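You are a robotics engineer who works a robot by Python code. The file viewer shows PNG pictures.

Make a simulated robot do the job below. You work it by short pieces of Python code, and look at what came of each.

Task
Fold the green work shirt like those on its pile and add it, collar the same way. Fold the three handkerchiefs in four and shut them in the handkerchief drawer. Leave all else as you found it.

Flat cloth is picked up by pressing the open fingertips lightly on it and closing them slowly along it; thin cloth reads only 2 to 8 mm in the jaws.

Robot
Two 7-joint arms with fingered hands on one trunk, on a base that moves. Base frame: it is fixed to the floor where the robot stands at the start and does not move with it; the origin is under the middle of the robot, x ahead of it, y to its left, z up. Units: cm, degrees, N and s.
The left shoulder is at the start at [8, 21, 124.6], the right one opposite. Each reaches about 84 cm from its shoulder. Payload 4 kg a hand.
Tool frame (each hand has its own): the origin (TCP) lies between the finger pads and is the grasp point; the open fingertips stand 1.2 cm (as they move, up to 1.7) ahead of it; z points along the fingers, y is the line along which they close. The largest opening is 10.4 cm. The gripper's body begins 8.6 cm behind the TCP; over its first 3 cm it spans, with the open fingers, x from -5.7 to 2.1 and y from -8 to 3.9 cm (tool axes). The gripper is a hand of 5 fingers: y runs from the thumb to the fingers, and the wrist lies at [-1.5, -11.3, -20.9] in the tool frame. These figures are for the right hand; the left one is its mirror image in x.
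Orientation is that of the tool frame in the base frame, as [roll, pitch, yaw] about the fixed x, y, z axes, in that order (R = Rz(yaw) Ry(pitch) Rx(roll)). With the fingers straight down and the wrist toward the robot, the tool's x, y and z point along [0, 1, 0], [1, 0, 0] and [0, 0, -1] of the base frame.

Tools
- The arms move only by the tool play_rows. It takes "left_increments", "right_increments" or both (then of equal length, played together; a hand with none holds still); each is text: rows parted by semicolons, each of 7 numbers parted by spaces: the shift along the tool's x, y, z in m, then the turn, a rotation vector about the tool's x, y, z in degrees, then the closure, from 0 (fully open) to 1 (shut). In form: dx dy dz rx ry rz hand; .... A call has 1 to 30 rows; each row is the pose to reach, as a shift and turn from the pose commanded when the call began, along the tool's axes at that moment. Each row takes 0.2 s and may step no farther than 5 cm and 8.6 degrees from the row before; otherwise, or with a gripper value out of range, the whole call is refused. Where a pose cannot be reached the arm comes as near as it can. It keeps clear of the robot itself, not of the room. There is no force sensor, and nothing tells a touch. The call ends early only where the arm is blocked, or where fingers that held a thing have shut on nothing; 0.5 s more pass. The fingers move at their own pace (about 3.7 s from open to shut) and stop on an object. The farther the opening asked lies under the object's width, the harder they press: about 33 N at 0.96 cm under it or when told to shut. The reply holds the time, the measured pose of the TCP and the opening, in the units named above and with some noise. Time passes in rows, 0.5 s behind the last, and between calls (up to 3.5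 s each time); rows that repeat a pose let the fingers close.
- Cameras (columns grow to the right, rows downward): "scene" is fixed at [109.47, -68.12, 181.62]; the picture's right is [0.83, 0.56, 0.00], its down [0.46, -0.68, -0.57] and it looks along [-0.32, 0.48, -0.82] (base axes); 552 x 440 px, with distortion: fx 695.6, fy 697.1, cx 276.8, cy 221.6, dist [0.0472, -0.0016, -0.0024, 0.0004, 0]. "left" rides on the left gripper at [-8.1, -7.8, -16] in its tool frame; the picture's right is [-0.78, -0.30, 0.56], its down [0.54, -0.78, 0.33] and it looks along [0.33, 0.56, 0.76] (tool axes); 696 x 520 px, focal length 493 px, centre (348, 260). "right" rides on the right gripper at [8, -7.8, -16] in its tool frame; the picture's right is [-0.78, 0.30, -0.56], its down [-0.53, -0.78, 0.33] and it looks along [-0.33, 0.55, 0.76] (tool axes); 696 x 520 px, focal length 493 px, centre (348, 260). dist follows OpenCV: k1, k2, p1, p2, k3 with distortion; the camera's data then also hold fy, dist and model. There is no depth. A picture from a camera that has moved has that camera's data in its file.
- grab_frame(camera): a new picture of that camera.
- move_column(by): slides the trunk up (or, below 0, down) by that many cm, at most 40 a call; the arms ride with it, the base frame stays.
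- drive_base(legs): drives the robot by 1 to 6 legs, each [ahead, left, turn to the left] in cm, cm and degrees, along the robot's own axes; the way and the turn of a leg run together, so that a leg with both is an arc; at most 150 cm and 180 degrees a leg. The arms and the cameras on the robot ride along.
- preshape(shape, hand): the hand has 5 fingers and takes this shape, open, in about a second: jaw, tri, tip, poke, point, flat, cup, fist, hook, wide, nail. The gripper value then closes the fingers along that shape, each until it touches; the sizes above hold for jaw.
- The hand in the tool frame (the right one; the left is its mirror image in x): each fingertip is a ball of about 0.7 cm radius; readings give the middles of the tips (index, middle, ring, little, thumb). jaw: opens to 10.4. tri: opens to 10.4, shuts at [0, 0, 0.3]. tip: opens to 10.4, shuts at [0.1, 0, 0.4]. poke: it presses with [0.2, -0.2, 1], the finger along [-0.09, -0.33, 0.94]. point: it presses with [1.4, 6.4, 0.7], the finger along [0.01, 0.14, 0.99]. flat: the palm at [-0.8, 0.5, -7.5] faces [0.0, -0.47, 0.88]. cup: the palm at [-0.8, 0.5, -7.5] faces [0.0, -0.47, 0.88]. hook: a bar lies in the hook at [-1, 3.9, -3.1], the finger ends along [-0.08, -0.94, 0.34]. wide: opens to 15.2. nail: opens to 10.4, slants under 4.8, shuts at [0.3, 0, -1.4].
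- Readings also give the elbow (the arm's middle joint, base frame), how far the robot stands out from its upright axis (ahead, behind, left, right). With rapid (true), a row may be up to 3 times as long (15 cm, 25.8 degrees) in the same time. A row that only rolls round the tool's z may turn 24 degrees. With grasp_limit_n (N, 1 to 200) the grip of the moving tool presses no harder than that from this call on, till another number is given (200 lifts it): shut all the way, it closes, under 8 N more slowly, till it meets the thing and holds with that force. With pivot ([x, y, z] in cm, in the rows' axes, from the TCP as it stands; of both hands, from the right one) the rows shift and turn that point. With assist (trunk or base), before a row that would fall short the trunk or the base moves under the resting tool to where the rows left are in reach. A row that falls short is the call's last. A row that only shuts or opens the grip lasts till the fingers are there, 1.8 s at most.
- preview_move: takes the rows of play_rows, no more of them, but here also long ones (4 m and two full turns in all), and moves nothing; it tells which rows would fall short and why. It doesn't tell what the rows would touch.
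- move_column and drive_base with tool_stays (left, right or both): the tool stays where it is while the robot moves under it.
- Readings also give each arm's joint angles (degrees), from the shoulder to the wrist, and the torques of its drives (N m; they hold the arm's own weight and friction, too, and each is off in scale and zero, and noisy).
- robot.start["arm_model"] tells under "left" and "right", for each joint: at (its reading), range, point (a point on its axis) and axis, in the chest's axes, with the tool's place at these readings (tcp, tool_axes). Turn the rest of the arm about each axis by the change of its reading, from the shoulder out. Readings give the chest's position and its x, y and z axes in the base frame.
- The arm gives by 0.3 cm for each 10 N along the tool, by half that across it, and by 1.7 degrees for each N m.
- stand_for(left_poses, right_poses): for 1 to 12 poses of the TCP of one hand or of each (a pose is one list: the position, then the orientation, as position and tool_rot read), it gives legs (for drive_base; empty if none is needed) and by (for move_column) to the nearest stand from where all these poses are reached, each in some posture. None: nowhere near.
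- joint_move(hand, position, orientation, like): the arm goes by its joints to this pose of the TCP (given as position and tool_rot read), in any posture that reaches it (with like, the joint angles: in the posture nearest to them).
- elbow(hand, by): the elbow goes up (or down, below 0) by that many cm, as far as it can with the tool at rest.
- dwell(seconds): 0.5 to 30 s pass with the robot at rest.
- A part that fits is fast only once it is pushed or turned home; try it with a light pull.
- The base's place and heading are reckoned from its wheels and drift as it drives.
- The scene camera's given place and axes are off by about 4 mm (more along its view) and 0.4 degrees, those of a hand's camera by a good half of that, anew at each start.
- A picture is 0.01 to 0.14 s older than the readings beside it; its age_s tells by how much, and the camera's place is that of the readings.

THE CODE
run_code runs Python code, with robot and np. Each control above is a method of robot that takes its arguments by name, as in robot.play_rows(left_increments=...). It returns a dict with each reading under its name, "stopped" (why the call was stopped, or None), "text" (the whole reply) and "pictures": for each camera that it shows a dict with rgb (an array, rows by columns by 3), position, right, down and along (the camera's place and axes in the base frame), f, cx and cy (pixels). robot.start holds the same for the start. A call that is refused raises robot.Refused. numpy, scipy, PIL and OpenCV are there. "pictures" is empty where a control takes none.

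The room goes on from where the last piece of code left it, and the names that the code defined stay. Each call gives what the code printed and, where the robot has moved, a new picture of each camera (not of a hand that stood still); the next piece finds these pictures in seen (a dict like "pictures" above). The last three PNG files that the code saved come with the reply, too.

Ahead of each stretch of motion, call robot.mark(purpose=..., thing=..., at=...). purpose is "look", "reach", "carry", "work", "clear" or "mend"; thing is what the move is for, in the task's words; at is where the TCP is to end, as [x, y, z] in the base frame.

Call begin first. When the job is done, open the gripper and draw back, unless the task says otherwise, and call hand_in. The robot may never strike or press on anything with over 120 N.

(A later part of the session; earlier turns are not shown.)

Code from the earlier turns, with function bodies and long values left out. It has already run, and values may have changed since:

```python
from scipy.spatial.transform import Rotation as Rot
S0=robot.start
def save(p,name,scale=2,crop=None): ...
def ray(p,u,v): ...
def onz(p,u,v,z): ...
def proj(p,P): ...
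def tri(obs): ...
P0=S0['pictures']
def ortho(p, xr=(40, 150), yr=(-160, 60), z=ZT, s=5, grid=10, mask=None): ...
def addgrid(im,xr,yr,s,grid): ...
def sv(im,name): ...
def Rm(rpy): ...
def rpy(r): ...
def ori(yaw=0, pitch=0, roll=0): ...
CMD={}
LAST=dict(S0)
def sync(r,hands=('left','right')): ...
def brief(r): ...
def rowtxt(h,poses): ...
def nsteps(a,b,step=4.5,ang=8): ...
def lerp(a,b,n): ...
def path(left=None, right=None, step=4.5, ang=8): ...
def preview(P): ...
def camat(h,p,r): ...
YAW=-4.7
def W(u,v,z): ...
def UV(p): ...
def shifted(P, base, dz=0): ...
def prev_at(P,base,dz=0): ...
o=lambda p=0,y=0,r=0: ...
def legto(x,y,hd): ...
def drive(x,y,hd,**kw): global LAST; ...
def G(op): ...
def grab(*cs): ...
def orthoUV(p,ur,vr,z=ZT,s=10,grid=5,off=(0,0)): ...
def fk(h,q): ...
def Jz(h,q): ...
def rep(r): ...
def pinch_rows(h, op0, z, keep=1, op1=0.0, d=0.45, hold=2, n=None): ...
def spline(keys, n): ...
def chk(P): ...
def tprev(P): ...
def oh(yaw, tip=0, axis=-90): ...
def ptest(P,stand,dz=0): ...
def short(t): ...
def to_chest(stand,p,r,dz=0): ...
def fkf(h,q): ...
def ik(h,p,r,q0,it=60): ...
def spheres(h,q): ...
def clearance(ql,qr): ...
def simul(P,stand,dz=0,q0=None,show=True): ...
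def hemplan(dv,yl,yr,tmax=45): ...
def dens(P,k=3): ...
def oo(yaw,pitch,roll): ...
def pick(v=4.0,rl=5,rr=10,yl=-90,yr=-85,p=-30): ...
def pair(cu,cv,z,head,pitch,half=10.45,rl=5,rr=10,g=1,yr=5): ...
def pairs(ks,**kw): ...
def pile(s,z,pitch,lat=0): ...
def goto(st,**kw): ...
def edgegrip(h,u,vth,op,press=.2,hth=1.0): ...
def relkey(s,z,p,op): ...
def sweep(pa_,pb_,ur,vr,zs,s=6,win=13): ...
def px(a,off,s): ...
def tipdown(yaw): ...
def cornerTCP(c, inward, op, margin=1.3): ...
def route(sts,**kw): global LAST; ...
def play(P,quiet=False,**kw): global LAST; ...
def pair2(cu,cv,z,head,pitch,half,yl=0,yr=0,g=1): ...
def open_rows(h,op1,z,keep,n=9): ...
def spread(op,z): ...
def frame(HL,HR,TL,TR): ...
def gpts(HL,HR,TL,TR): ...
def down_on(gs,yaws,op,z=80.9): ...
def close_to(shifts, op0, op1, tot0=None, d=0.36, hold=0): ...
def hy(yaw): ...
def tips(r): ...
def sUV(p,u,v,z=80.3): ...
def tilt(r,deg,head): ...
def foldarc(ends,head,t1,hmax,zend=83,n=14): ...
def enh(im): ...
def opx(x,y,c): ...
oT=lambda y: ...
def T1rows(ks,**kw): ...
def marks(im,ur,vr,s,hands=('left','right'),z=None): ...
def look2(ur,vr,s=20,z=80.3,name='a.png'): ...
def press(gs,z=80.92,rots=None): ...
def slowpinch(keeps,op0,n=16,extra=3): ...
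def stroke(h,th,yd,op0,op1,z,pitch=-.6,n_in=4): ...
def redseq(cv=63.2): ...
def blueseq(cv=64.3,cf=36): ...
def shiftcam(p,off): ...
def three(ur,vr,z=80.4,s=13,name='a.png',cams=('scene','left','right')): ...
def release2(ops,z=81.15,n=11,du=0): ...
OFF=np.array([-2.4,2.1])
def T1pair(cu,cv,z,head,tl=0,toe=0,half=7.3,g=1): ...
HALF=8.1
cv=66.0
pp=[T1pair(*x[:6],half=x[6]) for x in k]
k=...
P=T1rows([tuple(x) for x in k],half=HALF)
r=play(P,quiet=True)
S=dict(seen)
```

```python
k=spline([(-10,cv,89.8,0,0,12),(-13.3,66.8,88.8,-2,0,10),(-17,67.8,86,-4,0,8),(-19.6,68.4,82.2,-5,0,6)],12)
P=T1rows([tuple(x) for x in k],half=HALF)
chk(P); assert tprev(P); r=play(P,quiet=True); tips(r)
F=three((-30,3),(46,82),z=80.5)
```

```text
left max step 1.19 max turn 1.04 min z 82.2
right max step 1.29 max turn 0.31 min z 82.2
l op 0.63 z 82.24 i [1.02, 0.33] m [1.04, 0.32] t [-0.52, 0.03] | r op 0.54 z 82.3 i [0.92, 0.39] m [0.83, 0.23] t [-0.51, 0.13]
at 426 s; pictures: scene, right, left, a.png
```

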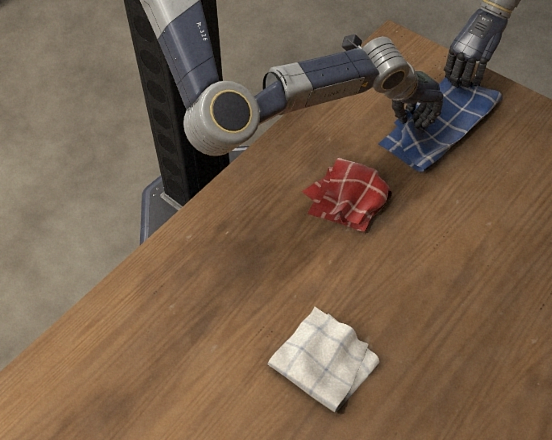

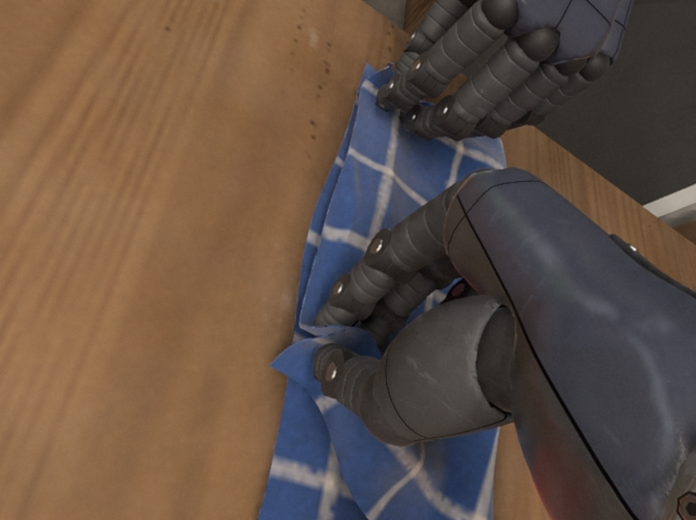

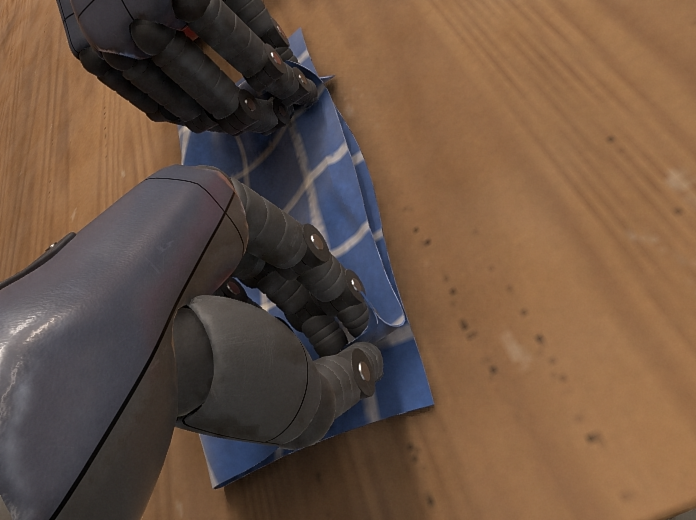

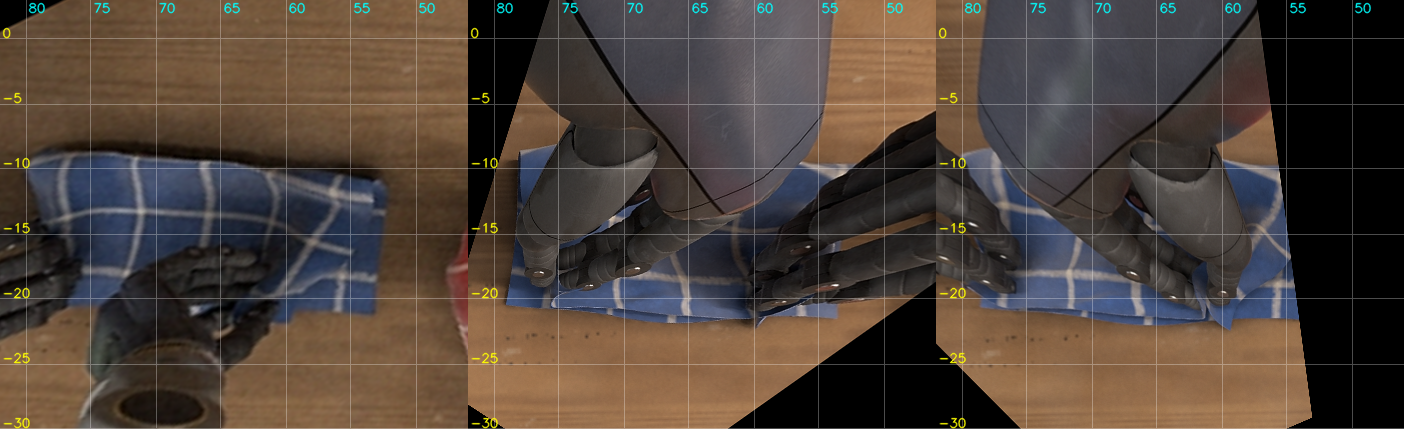

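```python
robot.mark(purpose='clear',thing='blue handkerchief',at=W(-19,78,88).round(1).tolist())
P=release2({'left':3.8,'right':6.2},n=13)
assert tprev(P); r=play(P,quiet=True,grasp_limit_n=8); tips(r)
F=three((-30,3),(46,82),z=80.5)
```

```text
l op 3.87 z 87.17 i [2.6, 0.41] m [2.66, 0.38] t [-2.63, 0.32] | r op 6.27 z 87.21 i [3.74, 0.35] m [3.76, 0.41] t [-3.99, 0.25]
at 430 s; pictures: scene, right, left, a.png
```

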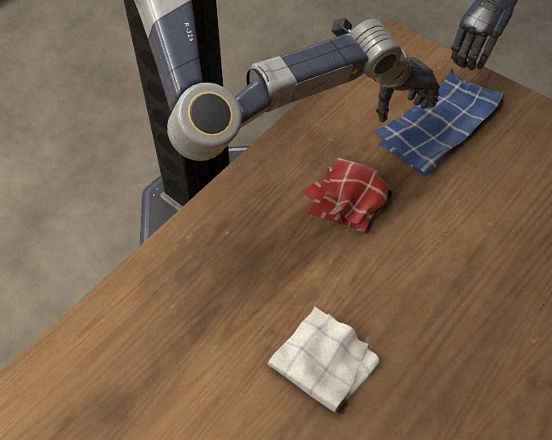

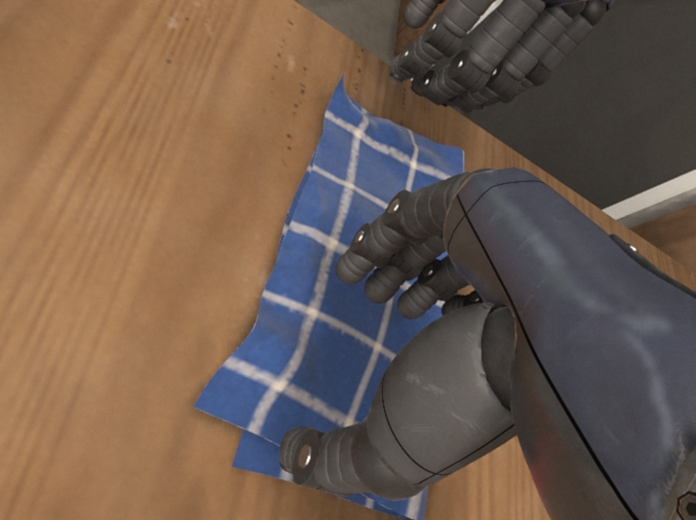

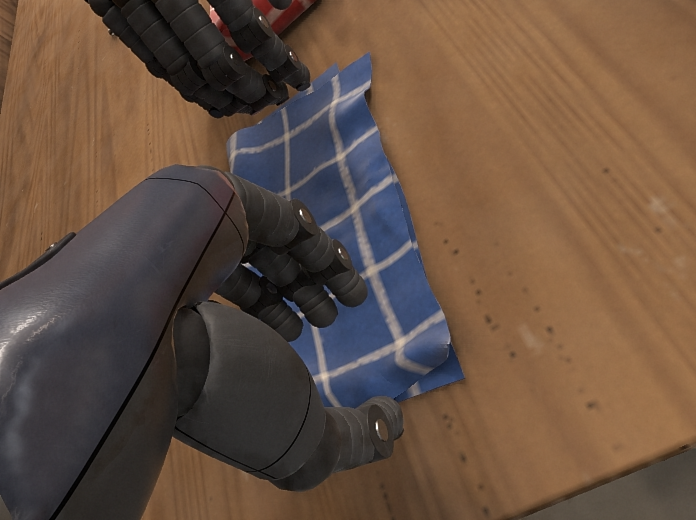

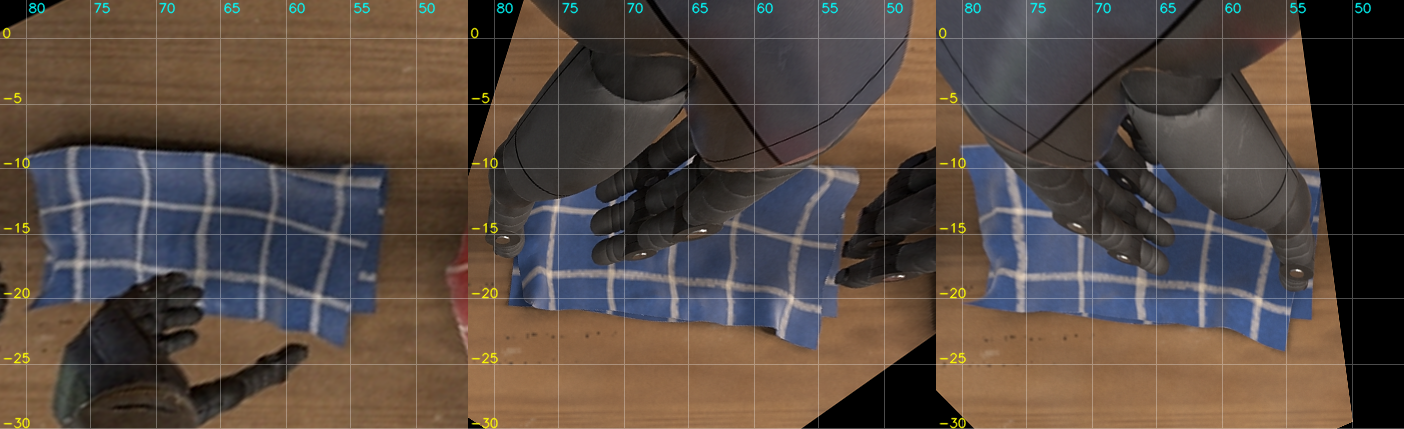

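```python
HB=np.array([-41.9,54.5,67.35])
def pull_seq(h,yaw=0,d=27):
    return {h:[(W(HB[0]-8,HB[1],HB[2]+8),ori(YAW+yaw,45),0.7),(W(*HB),ori(YAW+yaw,45),0.7)]+[(W(HB[0]-x,HB[1],HB[2]),ori(YAW+yaw,45),1) for x in np.linspace(3,d,6)]}
for h,stt in [('left',(-90,37,0)),('left',(-94,37,0)),('left',(-94,45,0)),('right',(-92,70,0))]:
    Q=pull_seq(h); print(h,stt,short(ptest(dens(Q,3),stt)))
    q=np.array(LAST[h+'_joint angles'],float)
    for p,r_,g in Q[h][1::3]:
        q,e=ik(h,*to_chest(stt,p,r_),q,300); print('   ',round(e,1),q.round(),fkf(h,q)[3][3].round())
print(S0['arm_model']['left']['range'])
```

```text
left (-90, 37, 0) OK
    35.4 [ 105.   16. -145.   50.  162.  -45. -170.] [  4.  30. -28.]
    32.9 [ 105.   23. -145.   59.  162.  -47. -170.] [  3.  34. -27.]
    39.1 [ 105.   33. -145.   73.  162.  -50. -170.] [  2.  38. -24.]
left (-94, 37, 0) [('left hand', 'row 4', 'joint 1 at its end (1 is at the shoulder)', 'short by 0.5 cm and 0.0')]
    37.6 [ 105.   13. -145.   47.  162.  -44. -170.] [  5.  29. -29.]
    32.8 [ 105.   21. -145.   56.  162.  -46. -170.] [  4.  32. -27.]
    36.6 [ 105.   30. -145.   69.  162.  -49. -170.] [  3.  36. -25.]
left (-94, 45, 0) [('left hand', 'row 4', 'joint 1, 7 at its end (1 is at the shoulder)', 'short by 0.9 cm and 0.0')]
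    34.4 [ 105.    7. -145.   47.  162.  -36. -170.] [  5.  26. -30.]
    29.6 [ 105.   15. -145.   58.  162.  -36. -170.] [  4.  30. -29.]
    36.0 [ 105.   24. -145.   75.  162.  -37. -170.] [  3.  34. -27.]
right (-92, 70, 0) OK
    0.0 [ 105.    2. -122.   44.   25.   41.  -15.] [  6. -23. -30.]
    31.3 [ 105.   31. -145.   67.   80.   75.  -35.] [  2. -37. -25.]
    60.4 [ 105.   45. -145.   85.   70.  113.  -45.] [  1. -42. -20.]
[[-107.0, 107.0], [-66.0, 124.0], [-147.0, 147.0], [2.0, 147.0], [-164.0, 164.0], [-115.0, 115.0], [-172.0, 172.0]]
at 430 s; pictures: scene
```

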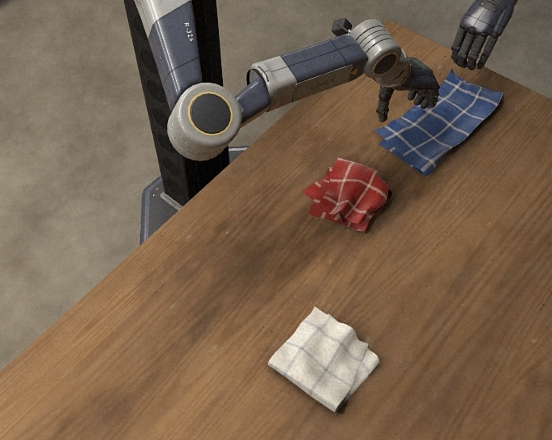

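```python
def lead_in(h,Q,stt):
    # present pose carried to the planned stand
    b=LAST['robot x, y, heading']; bs=W(stt[0],stt[1],0); Rz=Rot.from_euler('z',YAW+stt[2]-b[2],degrees=True)
    c=(Rz.apply(CMD[h][0]-[b[0],b[1],0])+bs,Rz*CMD[h][1],0)
    return c
for stt,dz in [((-90,37,0),0),((-90,37,0),-12),((-92,40,0),-12),((-92,45,0),-12)]:
    Q=pull_seq('left'); c=lead_in('left',Q,stt); c=(c[0]+[0,0,dz],c[1],0)
    Q={'left':lerp(c,(W(-50,57,90+dz),ori(YAW,10),.7),6)+Q['left']}
    print(stt,dz,short(ptest(dens(Q,2),stt,dz)))
    q=np.array(LAST['left_joint angles'],float)
    for i,(p,r_,g) in enumerate(dens(Q,4)['left']):
        q,e=ik('left',*to_chest(stt,p,r_,dz),q,100)
        if i in (20,24,28,40,52): print('   ',i,round(e,1),q.round(),fkf('left',q)[3][3].round())
    Qr={'right':[(W(-40,52,99),ori(YAW+85,0),1),(W(-55,58,88),ori(YAW+90,0),1),(W(-55,58,79),ori(YAW+90,0),1),(W(-55,42,68),ori(YAW+90,0),1)]}
    print('  right lay',short(ptest(dens(Qr,5),stt,dz)))
```

```text
(-90, 37, 0) 0 [('left hand', 'row 12, 13, 14, 15, 16, 17, 18, 19, 20, 21, 22, 23, 24, 25, 26, 27', 'joint 1, 3 at its end (1 is at the shoulder)', 'short by 2.0 cm and 5.0')]
    20 0.0 [ 105.   37. -128.  127.    1.  -63.   39.] [  1.  39. -23.]
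    24 23.1 [ 105.   39. -145.   86.  -96.  -63.  134.] [  2.  40. -22.]
    28 0.0 [  71.   20. -129.   48. -104.  -55.  152.] [ 10.  32. -28.]
    40 32.5 [ 105.   35. -145.   70. -102.  -76.  146.] [  2.  39. -24.]
    52 60.4 [ 105.   46. -145.   85. -115. -113.  136.] [  1.  43. -20.]
  right lay OK
(-90, 37, 0) -12 [('left hand', 'row 13, 14, 15, 17, 18, 19, 20, 21, 22, 23, 24, 25, 26, 27', 'joint 1, 3 at its end (1 is at the shoulder)', 'short by 2.0 cm and 20.0')]
    20 0.0 [ 105.   37. -128.  127.    1.  -63.   39.] [  1.  39. -23.]
    24 18.0 [  97.   51. -145.  112.  -80.  -66.  116.] [  4.  45. -18.]
    28 0.0 [  80.   37. -142.   83.  -80.  -55.  126.] [ 10.  40. -23.]
    40 39.4 [ 105.   53. -145.  106.  -99.  -81.  126.] [  0.  45. -17.]
    52 66.5 [ 105.   52. -145.  111. -133. -113.   91.] [  0.  44. -17.]
  right lay OK
(-92, 40, 0) -12 [('left hand', 'row 13, 14, 18, 19, 20, 21, 22, 23, 24, 25, 26, 27', 'joint 3 at its end (1 is at the shoulder)', 'short by 0.9 cm and 8.0')]
    20 0.0 [ 105.   23. -126.  123.   -4.  -67.   31.] [  3.  33. -27.]
    24 7.6 [  73.   48. -145.  107.  -66.  -77.  115.] [ 14.  44. -19.]
    28 0.0 [  62.   38. -137.   80.  -69.  -62.  125.] [ 16.  39. -23.]
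    40 39.1 [ 105.   48. -145.  105.  -95.  -82.  122.] [  1.  43. -19.]
    52 67.5 [ 105.   48. -145.  113. -129. -113.   80.] [  1.  43. -19.]
  right lay OK
(-92, 45, 0) -12 [('left hand', 'row 20, 21, 22, 23, 24, 25, 26, 27', 'joint 3 at its end (1 is at the shoulder)', 'short by 2.3 cm and 0.0')]
    20 0.0 [ 104.   13. -133.  121.  -15.  -72.   33.] [  4.  29. -29.]
    24 1.2 [  56.   42. -145.  104.  -59.  -86.  111.] [ 19.  40. -21.]
    28 0.0 [  46.   37. -132.   78.  -60.  -71.  123.] [ 20.  36. -23.]
    40 9.2 [  44.   39. -145.   89.  -56.  -98.  128.] [ 21.  36. -22.]
    52 60.5 [ 102.   51. -145.  113. -110. -113.  116.] [  2.  45. -18.]
  right lay OK
at 430 s; pictures: scene
```

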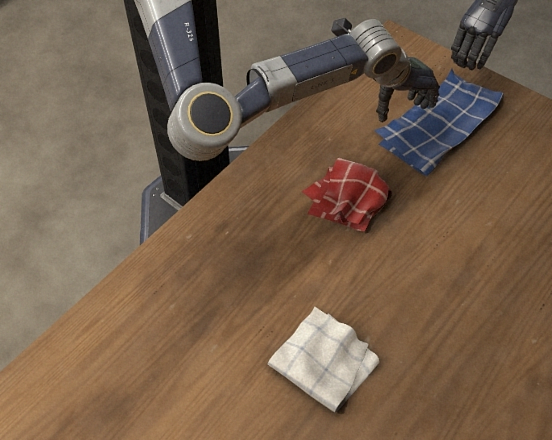

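```python
def pull_seq(h,p=33,d=27,p1=None):
    p1=p if p1 is None else p1
    return {h:[(W(HB[0]-6,HB[1],HB[2]+8),ori(YAW,p),0.7),(W(*HB),ori(YAW,p),0.7)]+[(W(HB[0]-x,HB[1],HB[2]),ori(YAW,p+(p1-p)*x/d),1) for x in np.linspace(3,d,6)]}
for stt,dz,p1 in [((-100,42,0),-10,10),((-105,42,0),-15,33),((-105,42,0),-15,10),((-110,42,0),-20,33),((-105,50,0),-15,20),((-105,35,0),-15,20)]:
    Q=pull_seq('left',p1=p1); c=lead_in('left',Q,stt); c=(c[0]+[0,0,dz],c[1],0)
    Q={'left':lerp(c,(W(-52,57,78),ori(YAW,20),.7),6)+Q['left']}
    print(stt,dz,p1,short(ptest(dens(Q,2),stt,dz)))
    q=np.array(LAST['left_joint angles'],float)
    for i,(p,r_,g) in enumerate(dens(Q,4)['left']):
        q,e=ik('left',*to_chest(stt,p,r_,dz),q,100)
        if i in (20,24,28,40,52): print('   ',i,round(e,1),q.round(),fkf('left',q)[3][3].round())
```

```text
(-100, 42, 0) -10 10 [('left hand', 'row 14, 15, 16, 17, 18, 25, 26, 27', 'the arm would meet the other arm', 'short by 4.1 cm and 0.0')]
    20 0.0 [ 105.   16. -128.  111.  -16.  -51.   34.] [  4.  30. -29.]
    24 0.0 [ 105.   13. -132.   97.  -45.  -33.   59.] [  4.  28. -29.]
    28 0.3 [ 105.  -12. -105.   71.  -48.   -5.   38.] [  7.  15. -29.]
    40 0.0 [ 32. -21. -35.  94. -22. -18.  12.] [ -3.  16. -27.]
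    52 0.0 [ 20. -43. -22. 111. -19. -24.   4.] [-13.  14. -21.]
(-105, 42, 0) -15 33 [('left hand', 'row 14, 15, 16, 17, 18, 19, 20, 21, 22, 23, 24, 25, 26, 27', 'the arm would meet the other arm', 'short by 3.0 cm and 0.0')]
    20 0.0 [ 55.  15. -74. 109.  -8. -60.  26.] [ 11.  28. -29.]
    24 0.0 [ 52.   9. -74.  97. -28. -37.  39.] [  9.  26. -30.]
    28 0.0 [ 32.  21. -63.  71. -44. -28.  69.] [ 15.  28. -28.]
    40 0.0 [ 41. -17. -44.  93. -28. -12.  17.] [ -1.  15. -28.]
    52 0.0 [ 23. -45. -21. 107. -27.   5.  11.] [-13.  13. -20.]
(-105, 42, 0) -15 10 [('left hand', 'row 14, 15, 16, 17, 18, 19, 20, 21, 22, 23, 24, 25, 26, 27', 'the arm would meet the other arm', 'short by 3.0 cm and 0.0')]
    20 0.0 [ 55.  15. -74. 109.  -8. -60.  26.] [ 11.  28. -29.]
    24 0.0 [ 52.   9. -74.  97. -28. -37.  39.] [  9.  26. -30.]
    28 0.0 [ 32.  21. -63.  71. -44. -28.  69.] [ 15.  28. -28.]
    40 0.0 [ 56. -14. -59.  97. -17. -30.   6.] [  2.  15. -29.]
    52 0.0 [ 38. -39. -35. 117. -13. -38. -12.] [ -9.  10. -22.]
(-110, 42, 0) -20 33 [('left hand', 'row 19, 20, 21, 22, 23, 24, 25, 26, 27', 'the arm would meet the other arm', 'short by 2.4 cm and 0.0')]
    20 0.0 [ 41.  36. -66. 103.   3. -68.  36.] [ 19.  33. -25.]
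    24 0.0 [ 38.  29. -68.  94. -18. -48.  48.] [ 18.  31. -27.]
    28 0.0 [ 26.  33. -62.  69. -29. -33.  64.] [ 21.  29. -26.]
    40 0.0 [ 61.  -3. -73.  95. -29. -27.  27.] [  5.  20. -30.]
    52 0.0 [ 27. -38. -29. 114. -12. -10.  -5.] [-10.  13. -23.]
(-105, 50, 0) -15 20 [('left hand', 'row 12, 13, 14, 15, 16, 17, 18, 19, 20, 21, 22, 23, 24, 25, 26, 27', 'the arm would meet the other arm', 'short by 0.8 cm and 2.0')]
    20 0.0 [ 32.  21. -69. 104. -17. -68.  44.] [ 16.  28. -28.]
    24 0.0 [ 28.  19. -71.  91. -39. -51.  62.] [ 15.  27. -29.]
    28 0.0 [ 16.  28. -66.  65. -46. -41.  84.] [ 20.  27. -27.]
    40 0.0 [ 43.  -6. -71.  90. -51. -36.  53.] [  4.  20. -30.]
    52 0.0 [ 26. -40. -44. 108. -59. -26.  38.] [-11.  13. -22.]
(-105, 35, 0) -15 20 OK
    20 0.0 [ 72.  16. -77. 110.   6. -56.  12.] [  8.  29. -29.]
    24 0.0 [ 74.   6. -79.  99.  -5. -30.  12.] [  7.  24. -30.]
    28 0.0 [ 43.  17. -58.  73. -26. -17.  44.] [ 13.  28. -29.]
    40 0.0 [ 63. -18. -47.  97.  21. -26. -38.] [  2.  12. -28.]
    52 0.0 [ 42. -41. -16. 116.  36. -31. -58.] [ -8.   7. -21.]
at 430 s; pictures: scene
```

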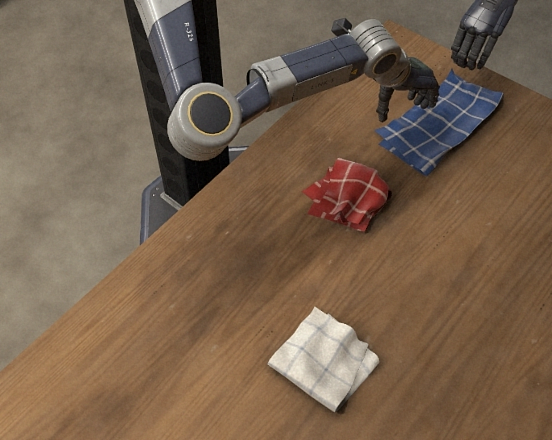

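```python
sv(np.hstack([orthoUV(p,(-230,-60),(-20,160),z=0,s=3.5,grid=20,off=-OFF) for p in (F['scene'],P0['scene'])]),'a.png')
print([k for k in LAST if k not in('text','pictures')]); print(LAST['text'][-900:])
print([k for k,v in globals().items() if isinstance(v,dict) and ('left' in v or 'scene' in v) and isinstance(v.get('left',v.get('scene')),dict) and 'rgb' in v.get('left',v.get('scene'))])
```

```text
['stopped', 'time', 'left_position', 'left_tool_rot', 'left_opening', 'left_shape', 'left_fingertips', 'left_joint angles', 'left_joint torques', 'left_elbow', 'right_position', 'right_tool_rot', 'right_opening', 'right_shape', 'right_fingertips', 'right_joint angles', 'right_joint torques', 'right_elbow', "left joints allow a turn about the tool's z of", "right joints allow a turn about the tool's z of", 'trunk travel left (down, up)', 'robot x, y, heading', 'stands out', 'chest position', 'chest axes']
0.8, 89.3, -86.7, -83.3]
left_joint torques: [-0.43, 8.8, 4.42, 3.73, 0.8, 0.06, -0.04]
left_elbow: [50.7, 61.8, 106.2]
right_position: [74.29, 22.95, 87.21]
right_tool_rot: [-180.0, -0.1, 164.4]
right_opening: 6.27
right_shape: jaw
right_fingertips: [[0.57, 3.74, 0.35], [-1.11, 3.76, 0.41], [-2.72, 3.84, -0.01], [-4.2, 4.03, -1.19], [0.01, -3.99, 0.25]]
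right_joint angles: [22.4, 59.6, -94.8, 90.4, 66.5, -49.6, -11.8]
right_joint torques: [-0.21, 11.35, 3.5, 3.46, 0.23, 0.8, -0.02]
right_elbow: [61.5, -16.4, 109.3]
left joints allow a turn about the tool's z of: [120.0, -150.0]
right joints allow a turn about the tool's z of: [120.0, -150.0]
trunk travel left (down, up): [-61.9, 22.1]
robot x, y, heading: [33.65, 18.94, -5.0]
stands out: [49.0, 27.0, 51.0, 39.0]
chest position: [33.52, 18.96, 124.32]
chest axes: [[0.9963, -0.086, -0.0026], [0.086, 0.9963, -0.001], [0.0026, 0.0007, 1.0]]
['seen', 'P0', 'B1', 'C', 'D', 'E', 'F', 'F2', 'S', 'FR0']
at 430 s; pictures: a.png
```

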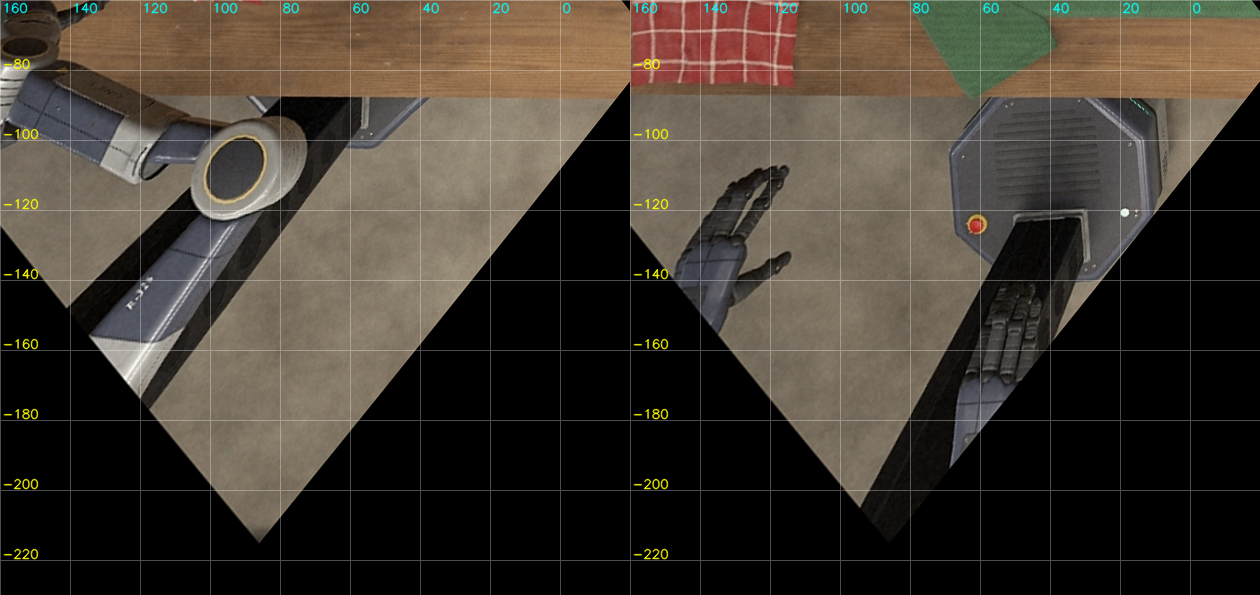

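```python
print({h:(UV(CMD[h][0]),CMD[h][0][2]) for h in CMD})
robot.mark(purpose='reach',thing='blue handkerchief, middle of the strip',at=W(-15.5,66.1,81).round(1).tolist())
OPC=5.0; oC=ori(YAW+86,0.2)
P=path(left=[(W(-20,84,91),ori(YAW-55,0),G(3.5)),(W(-22,86,94),ori(YAW-20,10),G(3))],right=[(W(-18,61.5,87),ori(YAW+83,0),G(5.6)),(W(-15.5,66.1,85.5),oC,G(OPC))],ang=7.5)
chk(P); st=(*UV(LAST['robot x, y, heading']),LAST['robot x, y, heading'][2]-YAW)
print([(round(float(e),1),float(c[0])) for e,c in simul(P,st,show=False)])
assert tprev(P); r=play(P,quiet=True); tips(r)
F=grab('scene','right'); sv(np.hstack([marks(orthoUV(F[c],(-28,-2),(50,82),z=80.6,s=22,off=(-OFF if c=='scene' else (0,0))),(-28,-2),(50,82),22,('right',)) for c in ('scene','right')]),'a.png')
```

```text
{'left': (array([-18.92,  78.05]), np.float64(87.15)), 'right': (array([-20.85,  57.55]), np.float64(87.15))}
left max step 1.43 max turn 7.27 min z 87.92
right max step 1.09 max turn 0.8 min z 85.5
[(0.0, 10.5), (0.0, 11.1), (0.0, 11.8), (0.0, 12.5), (0.0, 13.3), (0.0, 13.5), (0.0, 13.5), (0.0, 13.4), (0.0, 13.5), (0.0, 13.6)]
l op 3.15 z 94.04 i [2.17, 0.35] m [2.19, 0.32] t [-2.22, 0.31] | r op 5.01 z 85.59 i [3.23, 0.35] m [3.23, 0.42] t [-3.3, 0.34]
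at 433 s; pictures: scene, right, left, a.png
```

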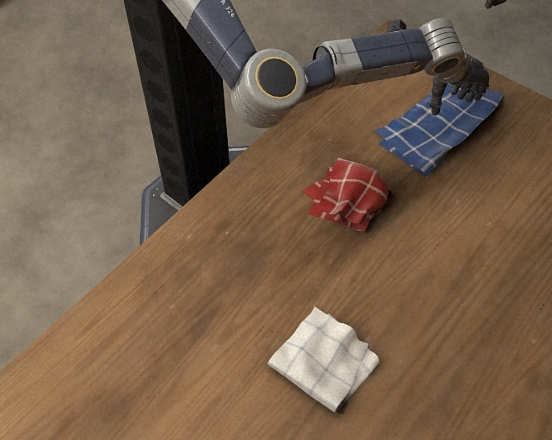

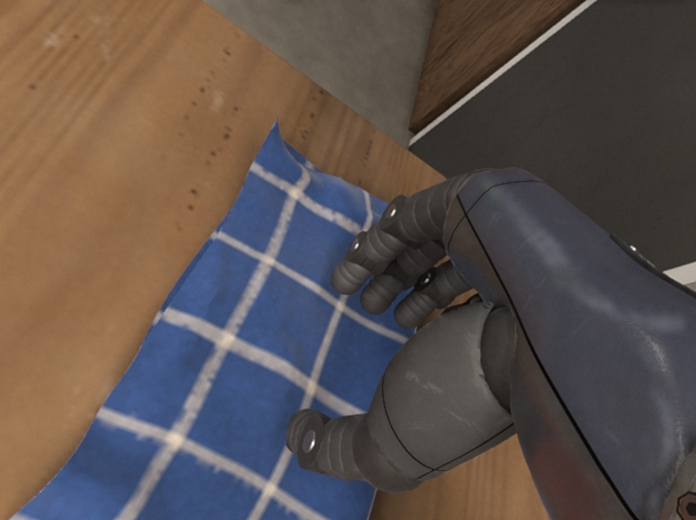

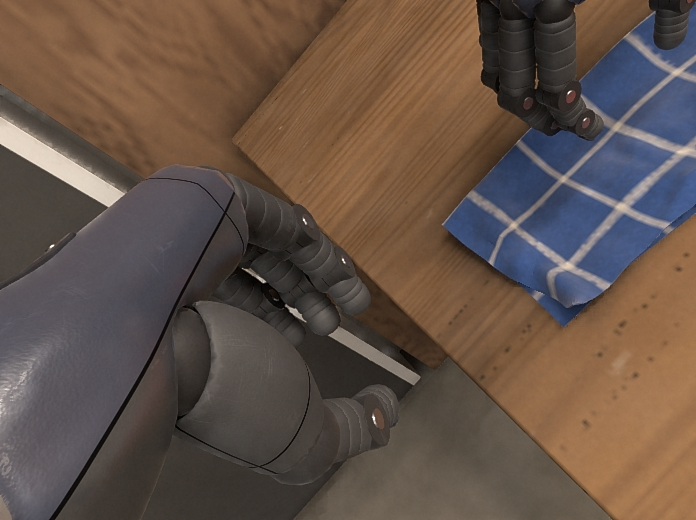

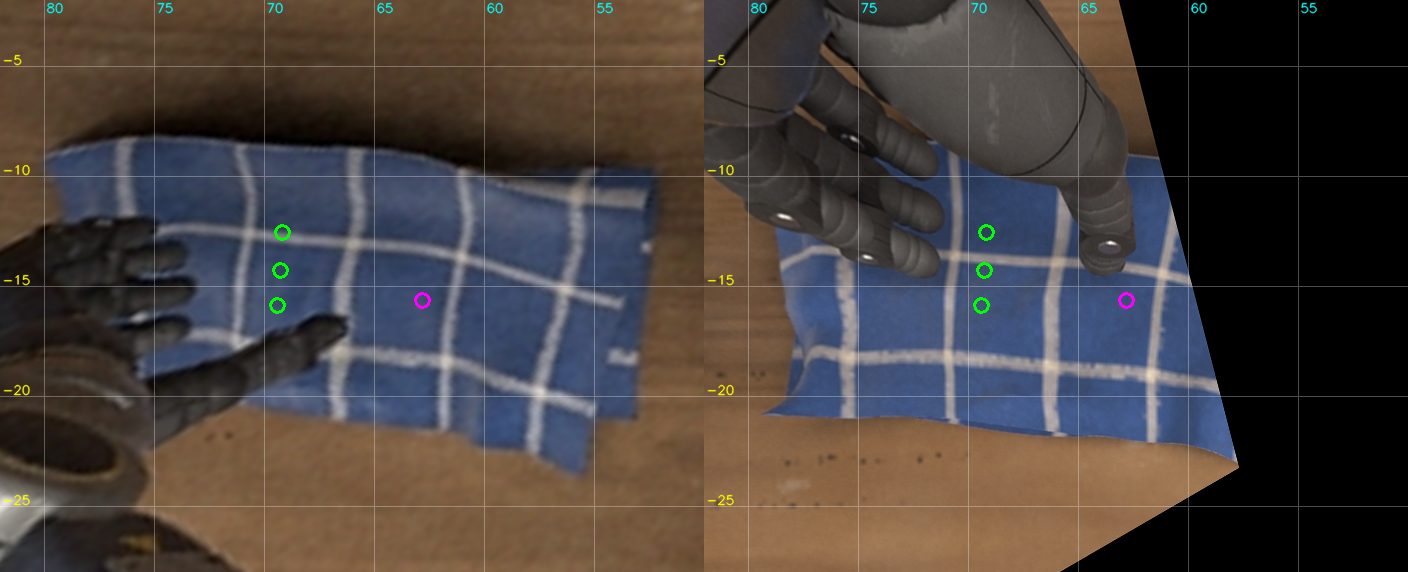

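```python
r=press({'right':(-15.7,66.15)},z=80.97)
robot.mark(purpose='work',thing='blue handkerchief, second fold',at=W(-16,60,98).round(1).tolist())
r=play({'right':pinch_rows('right',OPC,80.97,keep=0,op1=2.2,d=.3,hold=1)},quiet=True,grasp_limit_n=4); tips(r)
F=grab('left'); sv(F['left']['rgb'],'a.png')
```

```text
l op 3.15 z 94.07 i [2.17, 0.35] m [2.19, 0.32] t [-2.22, 0.31] | r op 5.01 z 81.27 i [3.23, 0.35] m [3.23, 0.42] t [-3.3, 0.34]
l op 3.15 z 94.04 i [2.17, 0.35] m [2.19, 0.32] t [-2.22, 0.31] | r op 2.19 z 81.18 i [1.56, 0.26] m [1.67, 0.35] t [-1.39, 0.2]
at 437 s; pictures: scene, right, a.png
```

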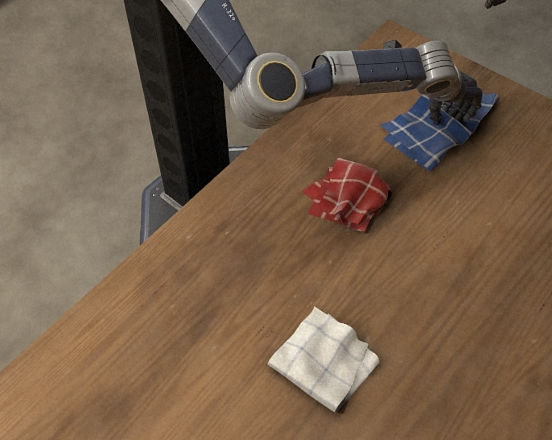

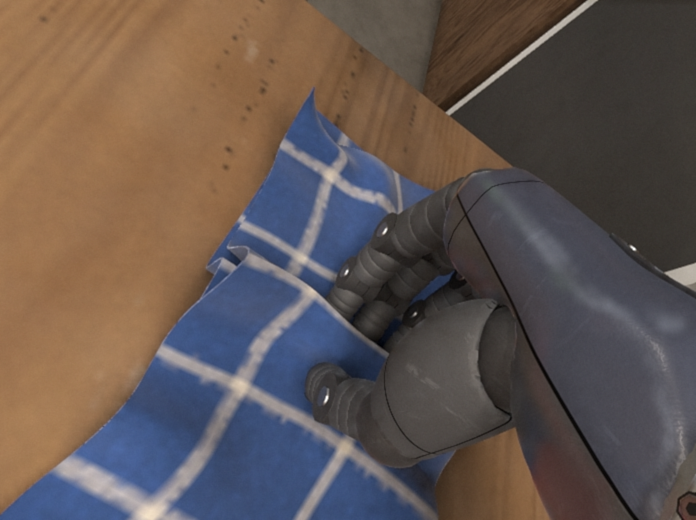

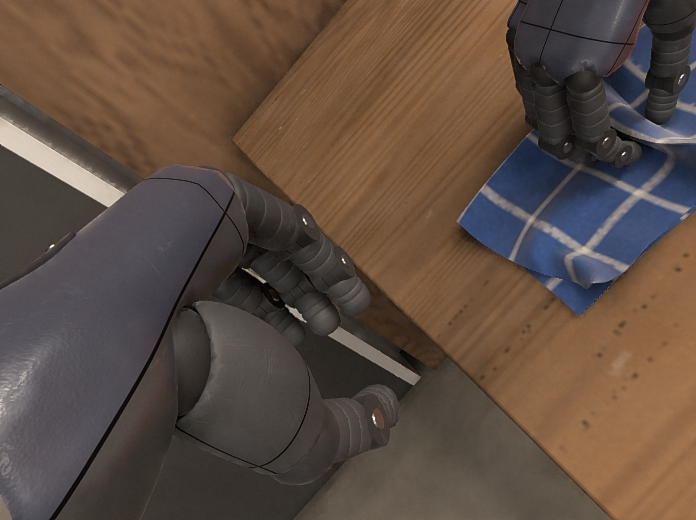

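```python
r=play({'right':pinch_rows('right',2.2,81.03,keep=0,op1=0,d=.32,hold=4)},quiet=True,grasp_limit_n=6); tips(r)
c=CMD['right'][0]
rows=[(c+[0,0,dz],oC,1.0) for dz in (0.15,0.3,0.7,1.5,3,5,7.5,10,12.5,14.5)]
r=play({'right':rows},quiet=True,grasp_limit_n=8); tips(r)
F=grab('left'); sv(F['left']['rgb'],'a.png')
```

```text
l op 3.15 z 94.04 i [2.17, 0.35] m [2.19, 0.32] t [-2.22, 0.31] | r op 1.08 z 81.19 i [0.98, 0.29] m [1.07, 0.24] t [-0.71, 0.09]
l op 3.15 z 94.03 i [2.17, 0.35] m [2.19, 0.32] t [-2.22, 0.31] | r op 0.96 z 95.59 i [0.95, 0.36] m [0.99, 0.29] t [-0.53, 0.02]
at 442 s; pictures: scene, right, a.png
```

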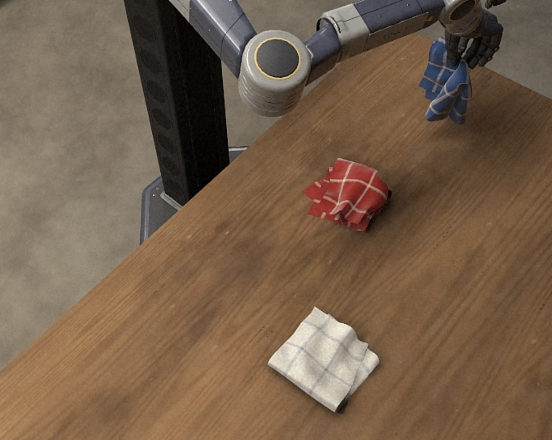

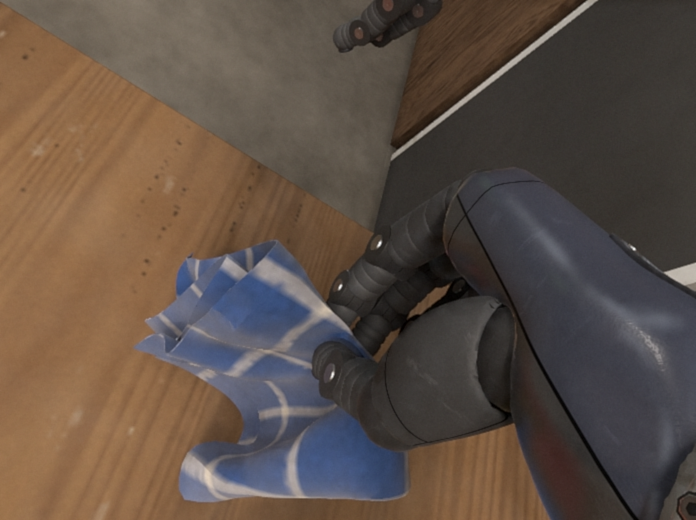

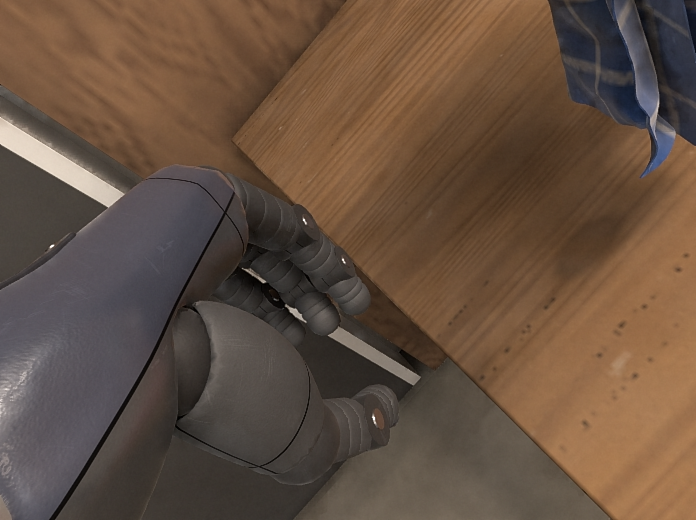

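```python
F=grab('scene','right','left'); save(F['scene'],'a.png',8,(400,15,510,140)); save(F['right'],'b.png',3,(120,210,450,520))
```

```text
at 443 s; pictures: a.png, b.png
```

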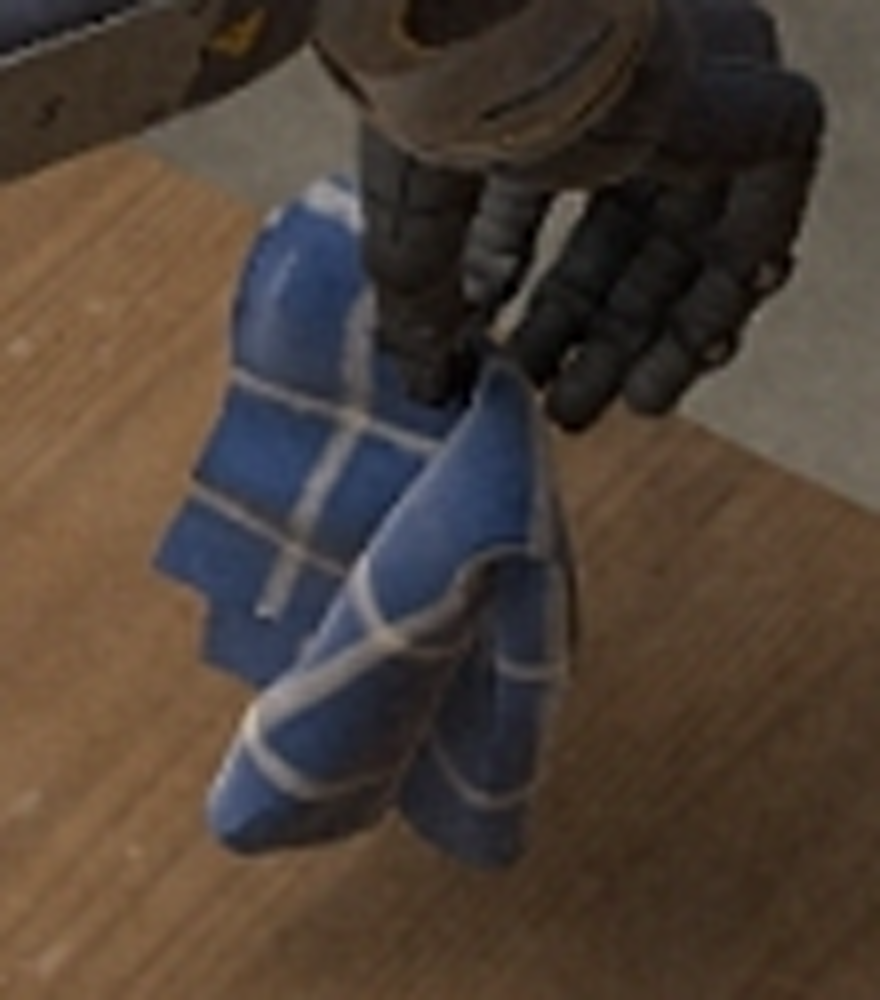

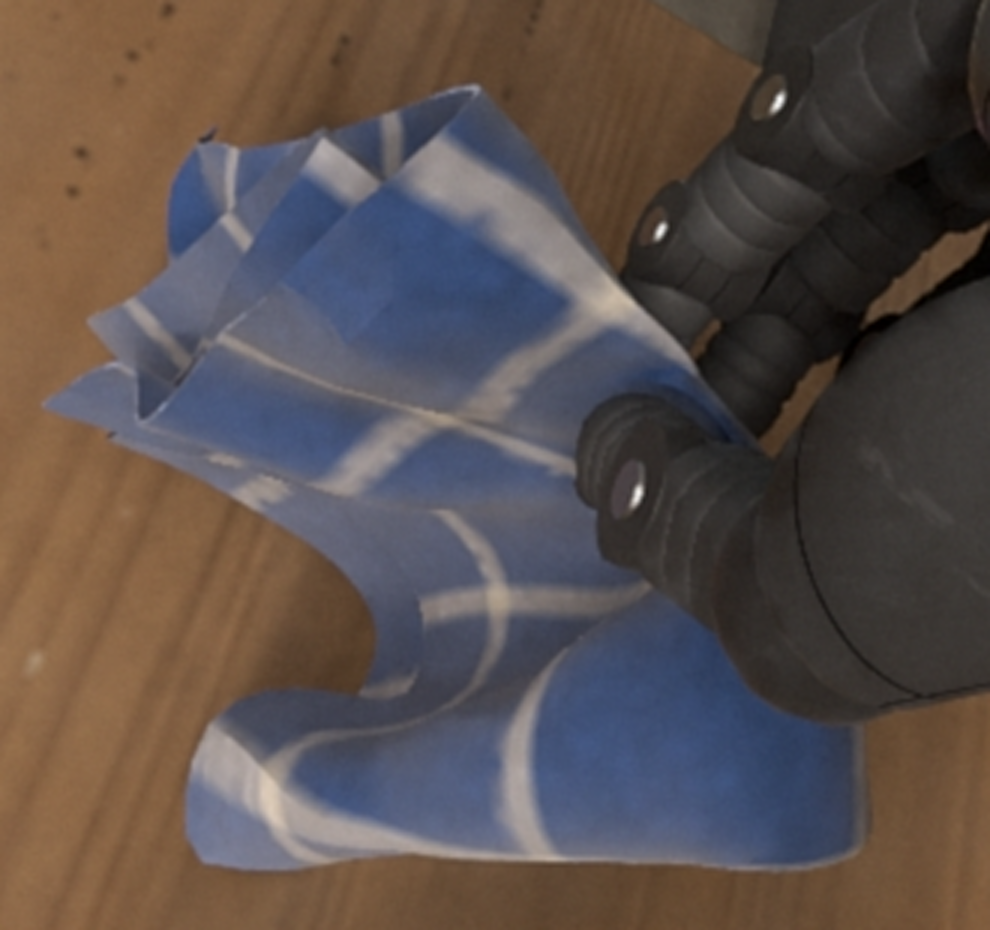

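```python
robot.mark(purpose='reach',thing='handkerchief drawer, handle',at=W(*HB).round(1).tolist())
gs={h:CMD[h][2] for h in CMD}
r=goto((-105,39,0))
r=robot.move_column(by=-15); LAST=r; sync(r); brief(r)
st=(*UV(LAST['robot x, y, heading']),LAST['robot x, y, heading'][2]-YAW); print(st,{h:(UV(CMD[h][0]),CMD[h][0][2],CMD[h][2]) for h in CMD})
oH=ori(YAW,33)
P=path(left=[(W(-60,68,79),ori(YAW-10,20),G(3)),(W(HB[0]-9,HB[1],HB[2]+7),oH,G(3))],right=[(W(-58,38,88),ori(YAW+75,0),1.0),(W(-57,20,92),ori(YAW+65,0),1.0)],step=3)
chk(P); print(tprev(P)); print([(round(float(e),1),float(c[0])) for e,c in simul(P,st,dz=-15,show=False)])
```

```text
t 445.8 stopped None base [-11.94, 11.68, -5.2] chest [-12.15, 11.81, 124.39]
  left [30.22, 44.03, 94.12] [169.9, -0.2, 64.9] open 3.15 q [106.4, 23.0, -67.2, 112.2, 57.6, -84.6, -40.9] elb [-6.2, 42.5, 96.5]
  right [34.74, 23.71, 95.69] [179.8, 0.1, 170.9] open 0.96 q [1.4, 72.4, -81.6, 70.3, 84.1, -56.7, -22.7] elb [22.0, -15.1, 115.0]
t 448.4 stopped None base [-11.93, 11.68, -5.2] chest [-11.89, 11.91, 109.39]
  left [30.27, 44.11, 79.1] [170.0, -0.1, 64.9] open 3.15 q [106.7, 23.0, -67.2, 112.5, 57.7, -84.9, -40.9] elb [-6.2, 42.4, 81.5]
  right [34.84, 23.82, 80.71] [179.8, 0.0, 170.9] open 0.96 q [1.5, 72.5, -81.6, 70.6, 84.0, -56.7, -22.5] elb [22.0, -15.2, 100.1]
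(np.float64(-105.89), np.float64(39.13), -0.5) {'left': (array([-66.49,  74.91]), np.float64(79.1), np.float64(0.7115384615384616)), 'right': (array([-60.27,  55.07]), np.float64(80.71), 1.0)}
left max step 2.42 max turn 2.34 min z 74.35
right max step 2.67 max turn 1.51 min z 81.75
True
[(0.0, 14.6), (0.0, 16.2), (0.0, 17.8), (0.0, 19.4), (0.0, 21.0), (0.0, 22.6), (0.0, 23.3), (0.0, 23.3), (0.0, 23.4), (0.0, 23.3), (0.0, 23.4), (0.0, 23.5), (0.0, 23.8), (0.0, 24.2)]
at 449 s; pictures: scene, right, left
```

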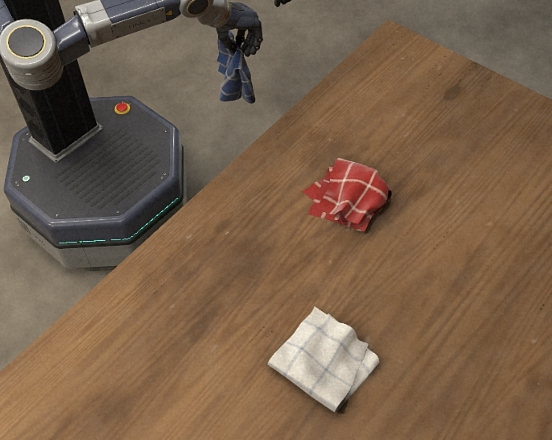

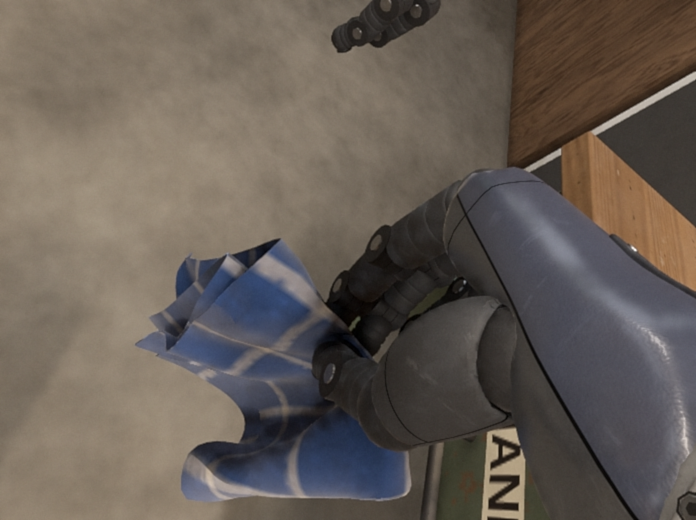

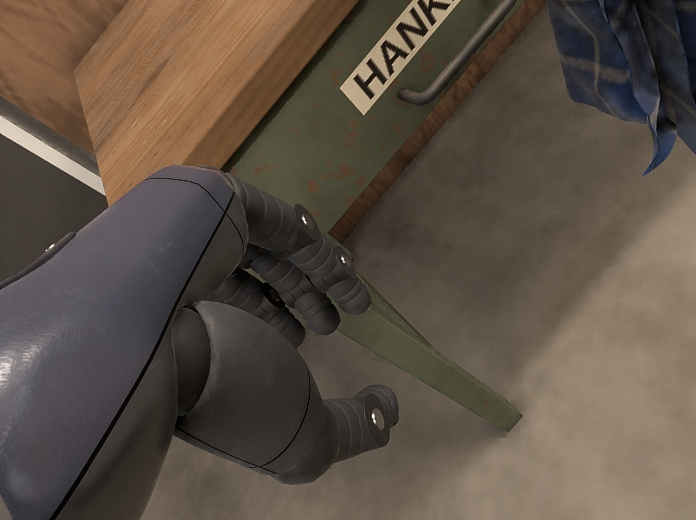

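```python
H1=dict(seen)
r=play(P,quiet=True); tips(r)
H2=grab('left','right'); save(H2['left'],'a.png',2)
```

```text
l op 3.15 z 74.32 i [2.17, 0.35] m [2.19, 0.32] t [-2.22, 0.31] | r op 0.93 z 91.94 i [0.95, 0.36] m [0.99, 0.29] t [-0.53, 0.02]
at 453 s; pictures: scene, right, left, a.png
```

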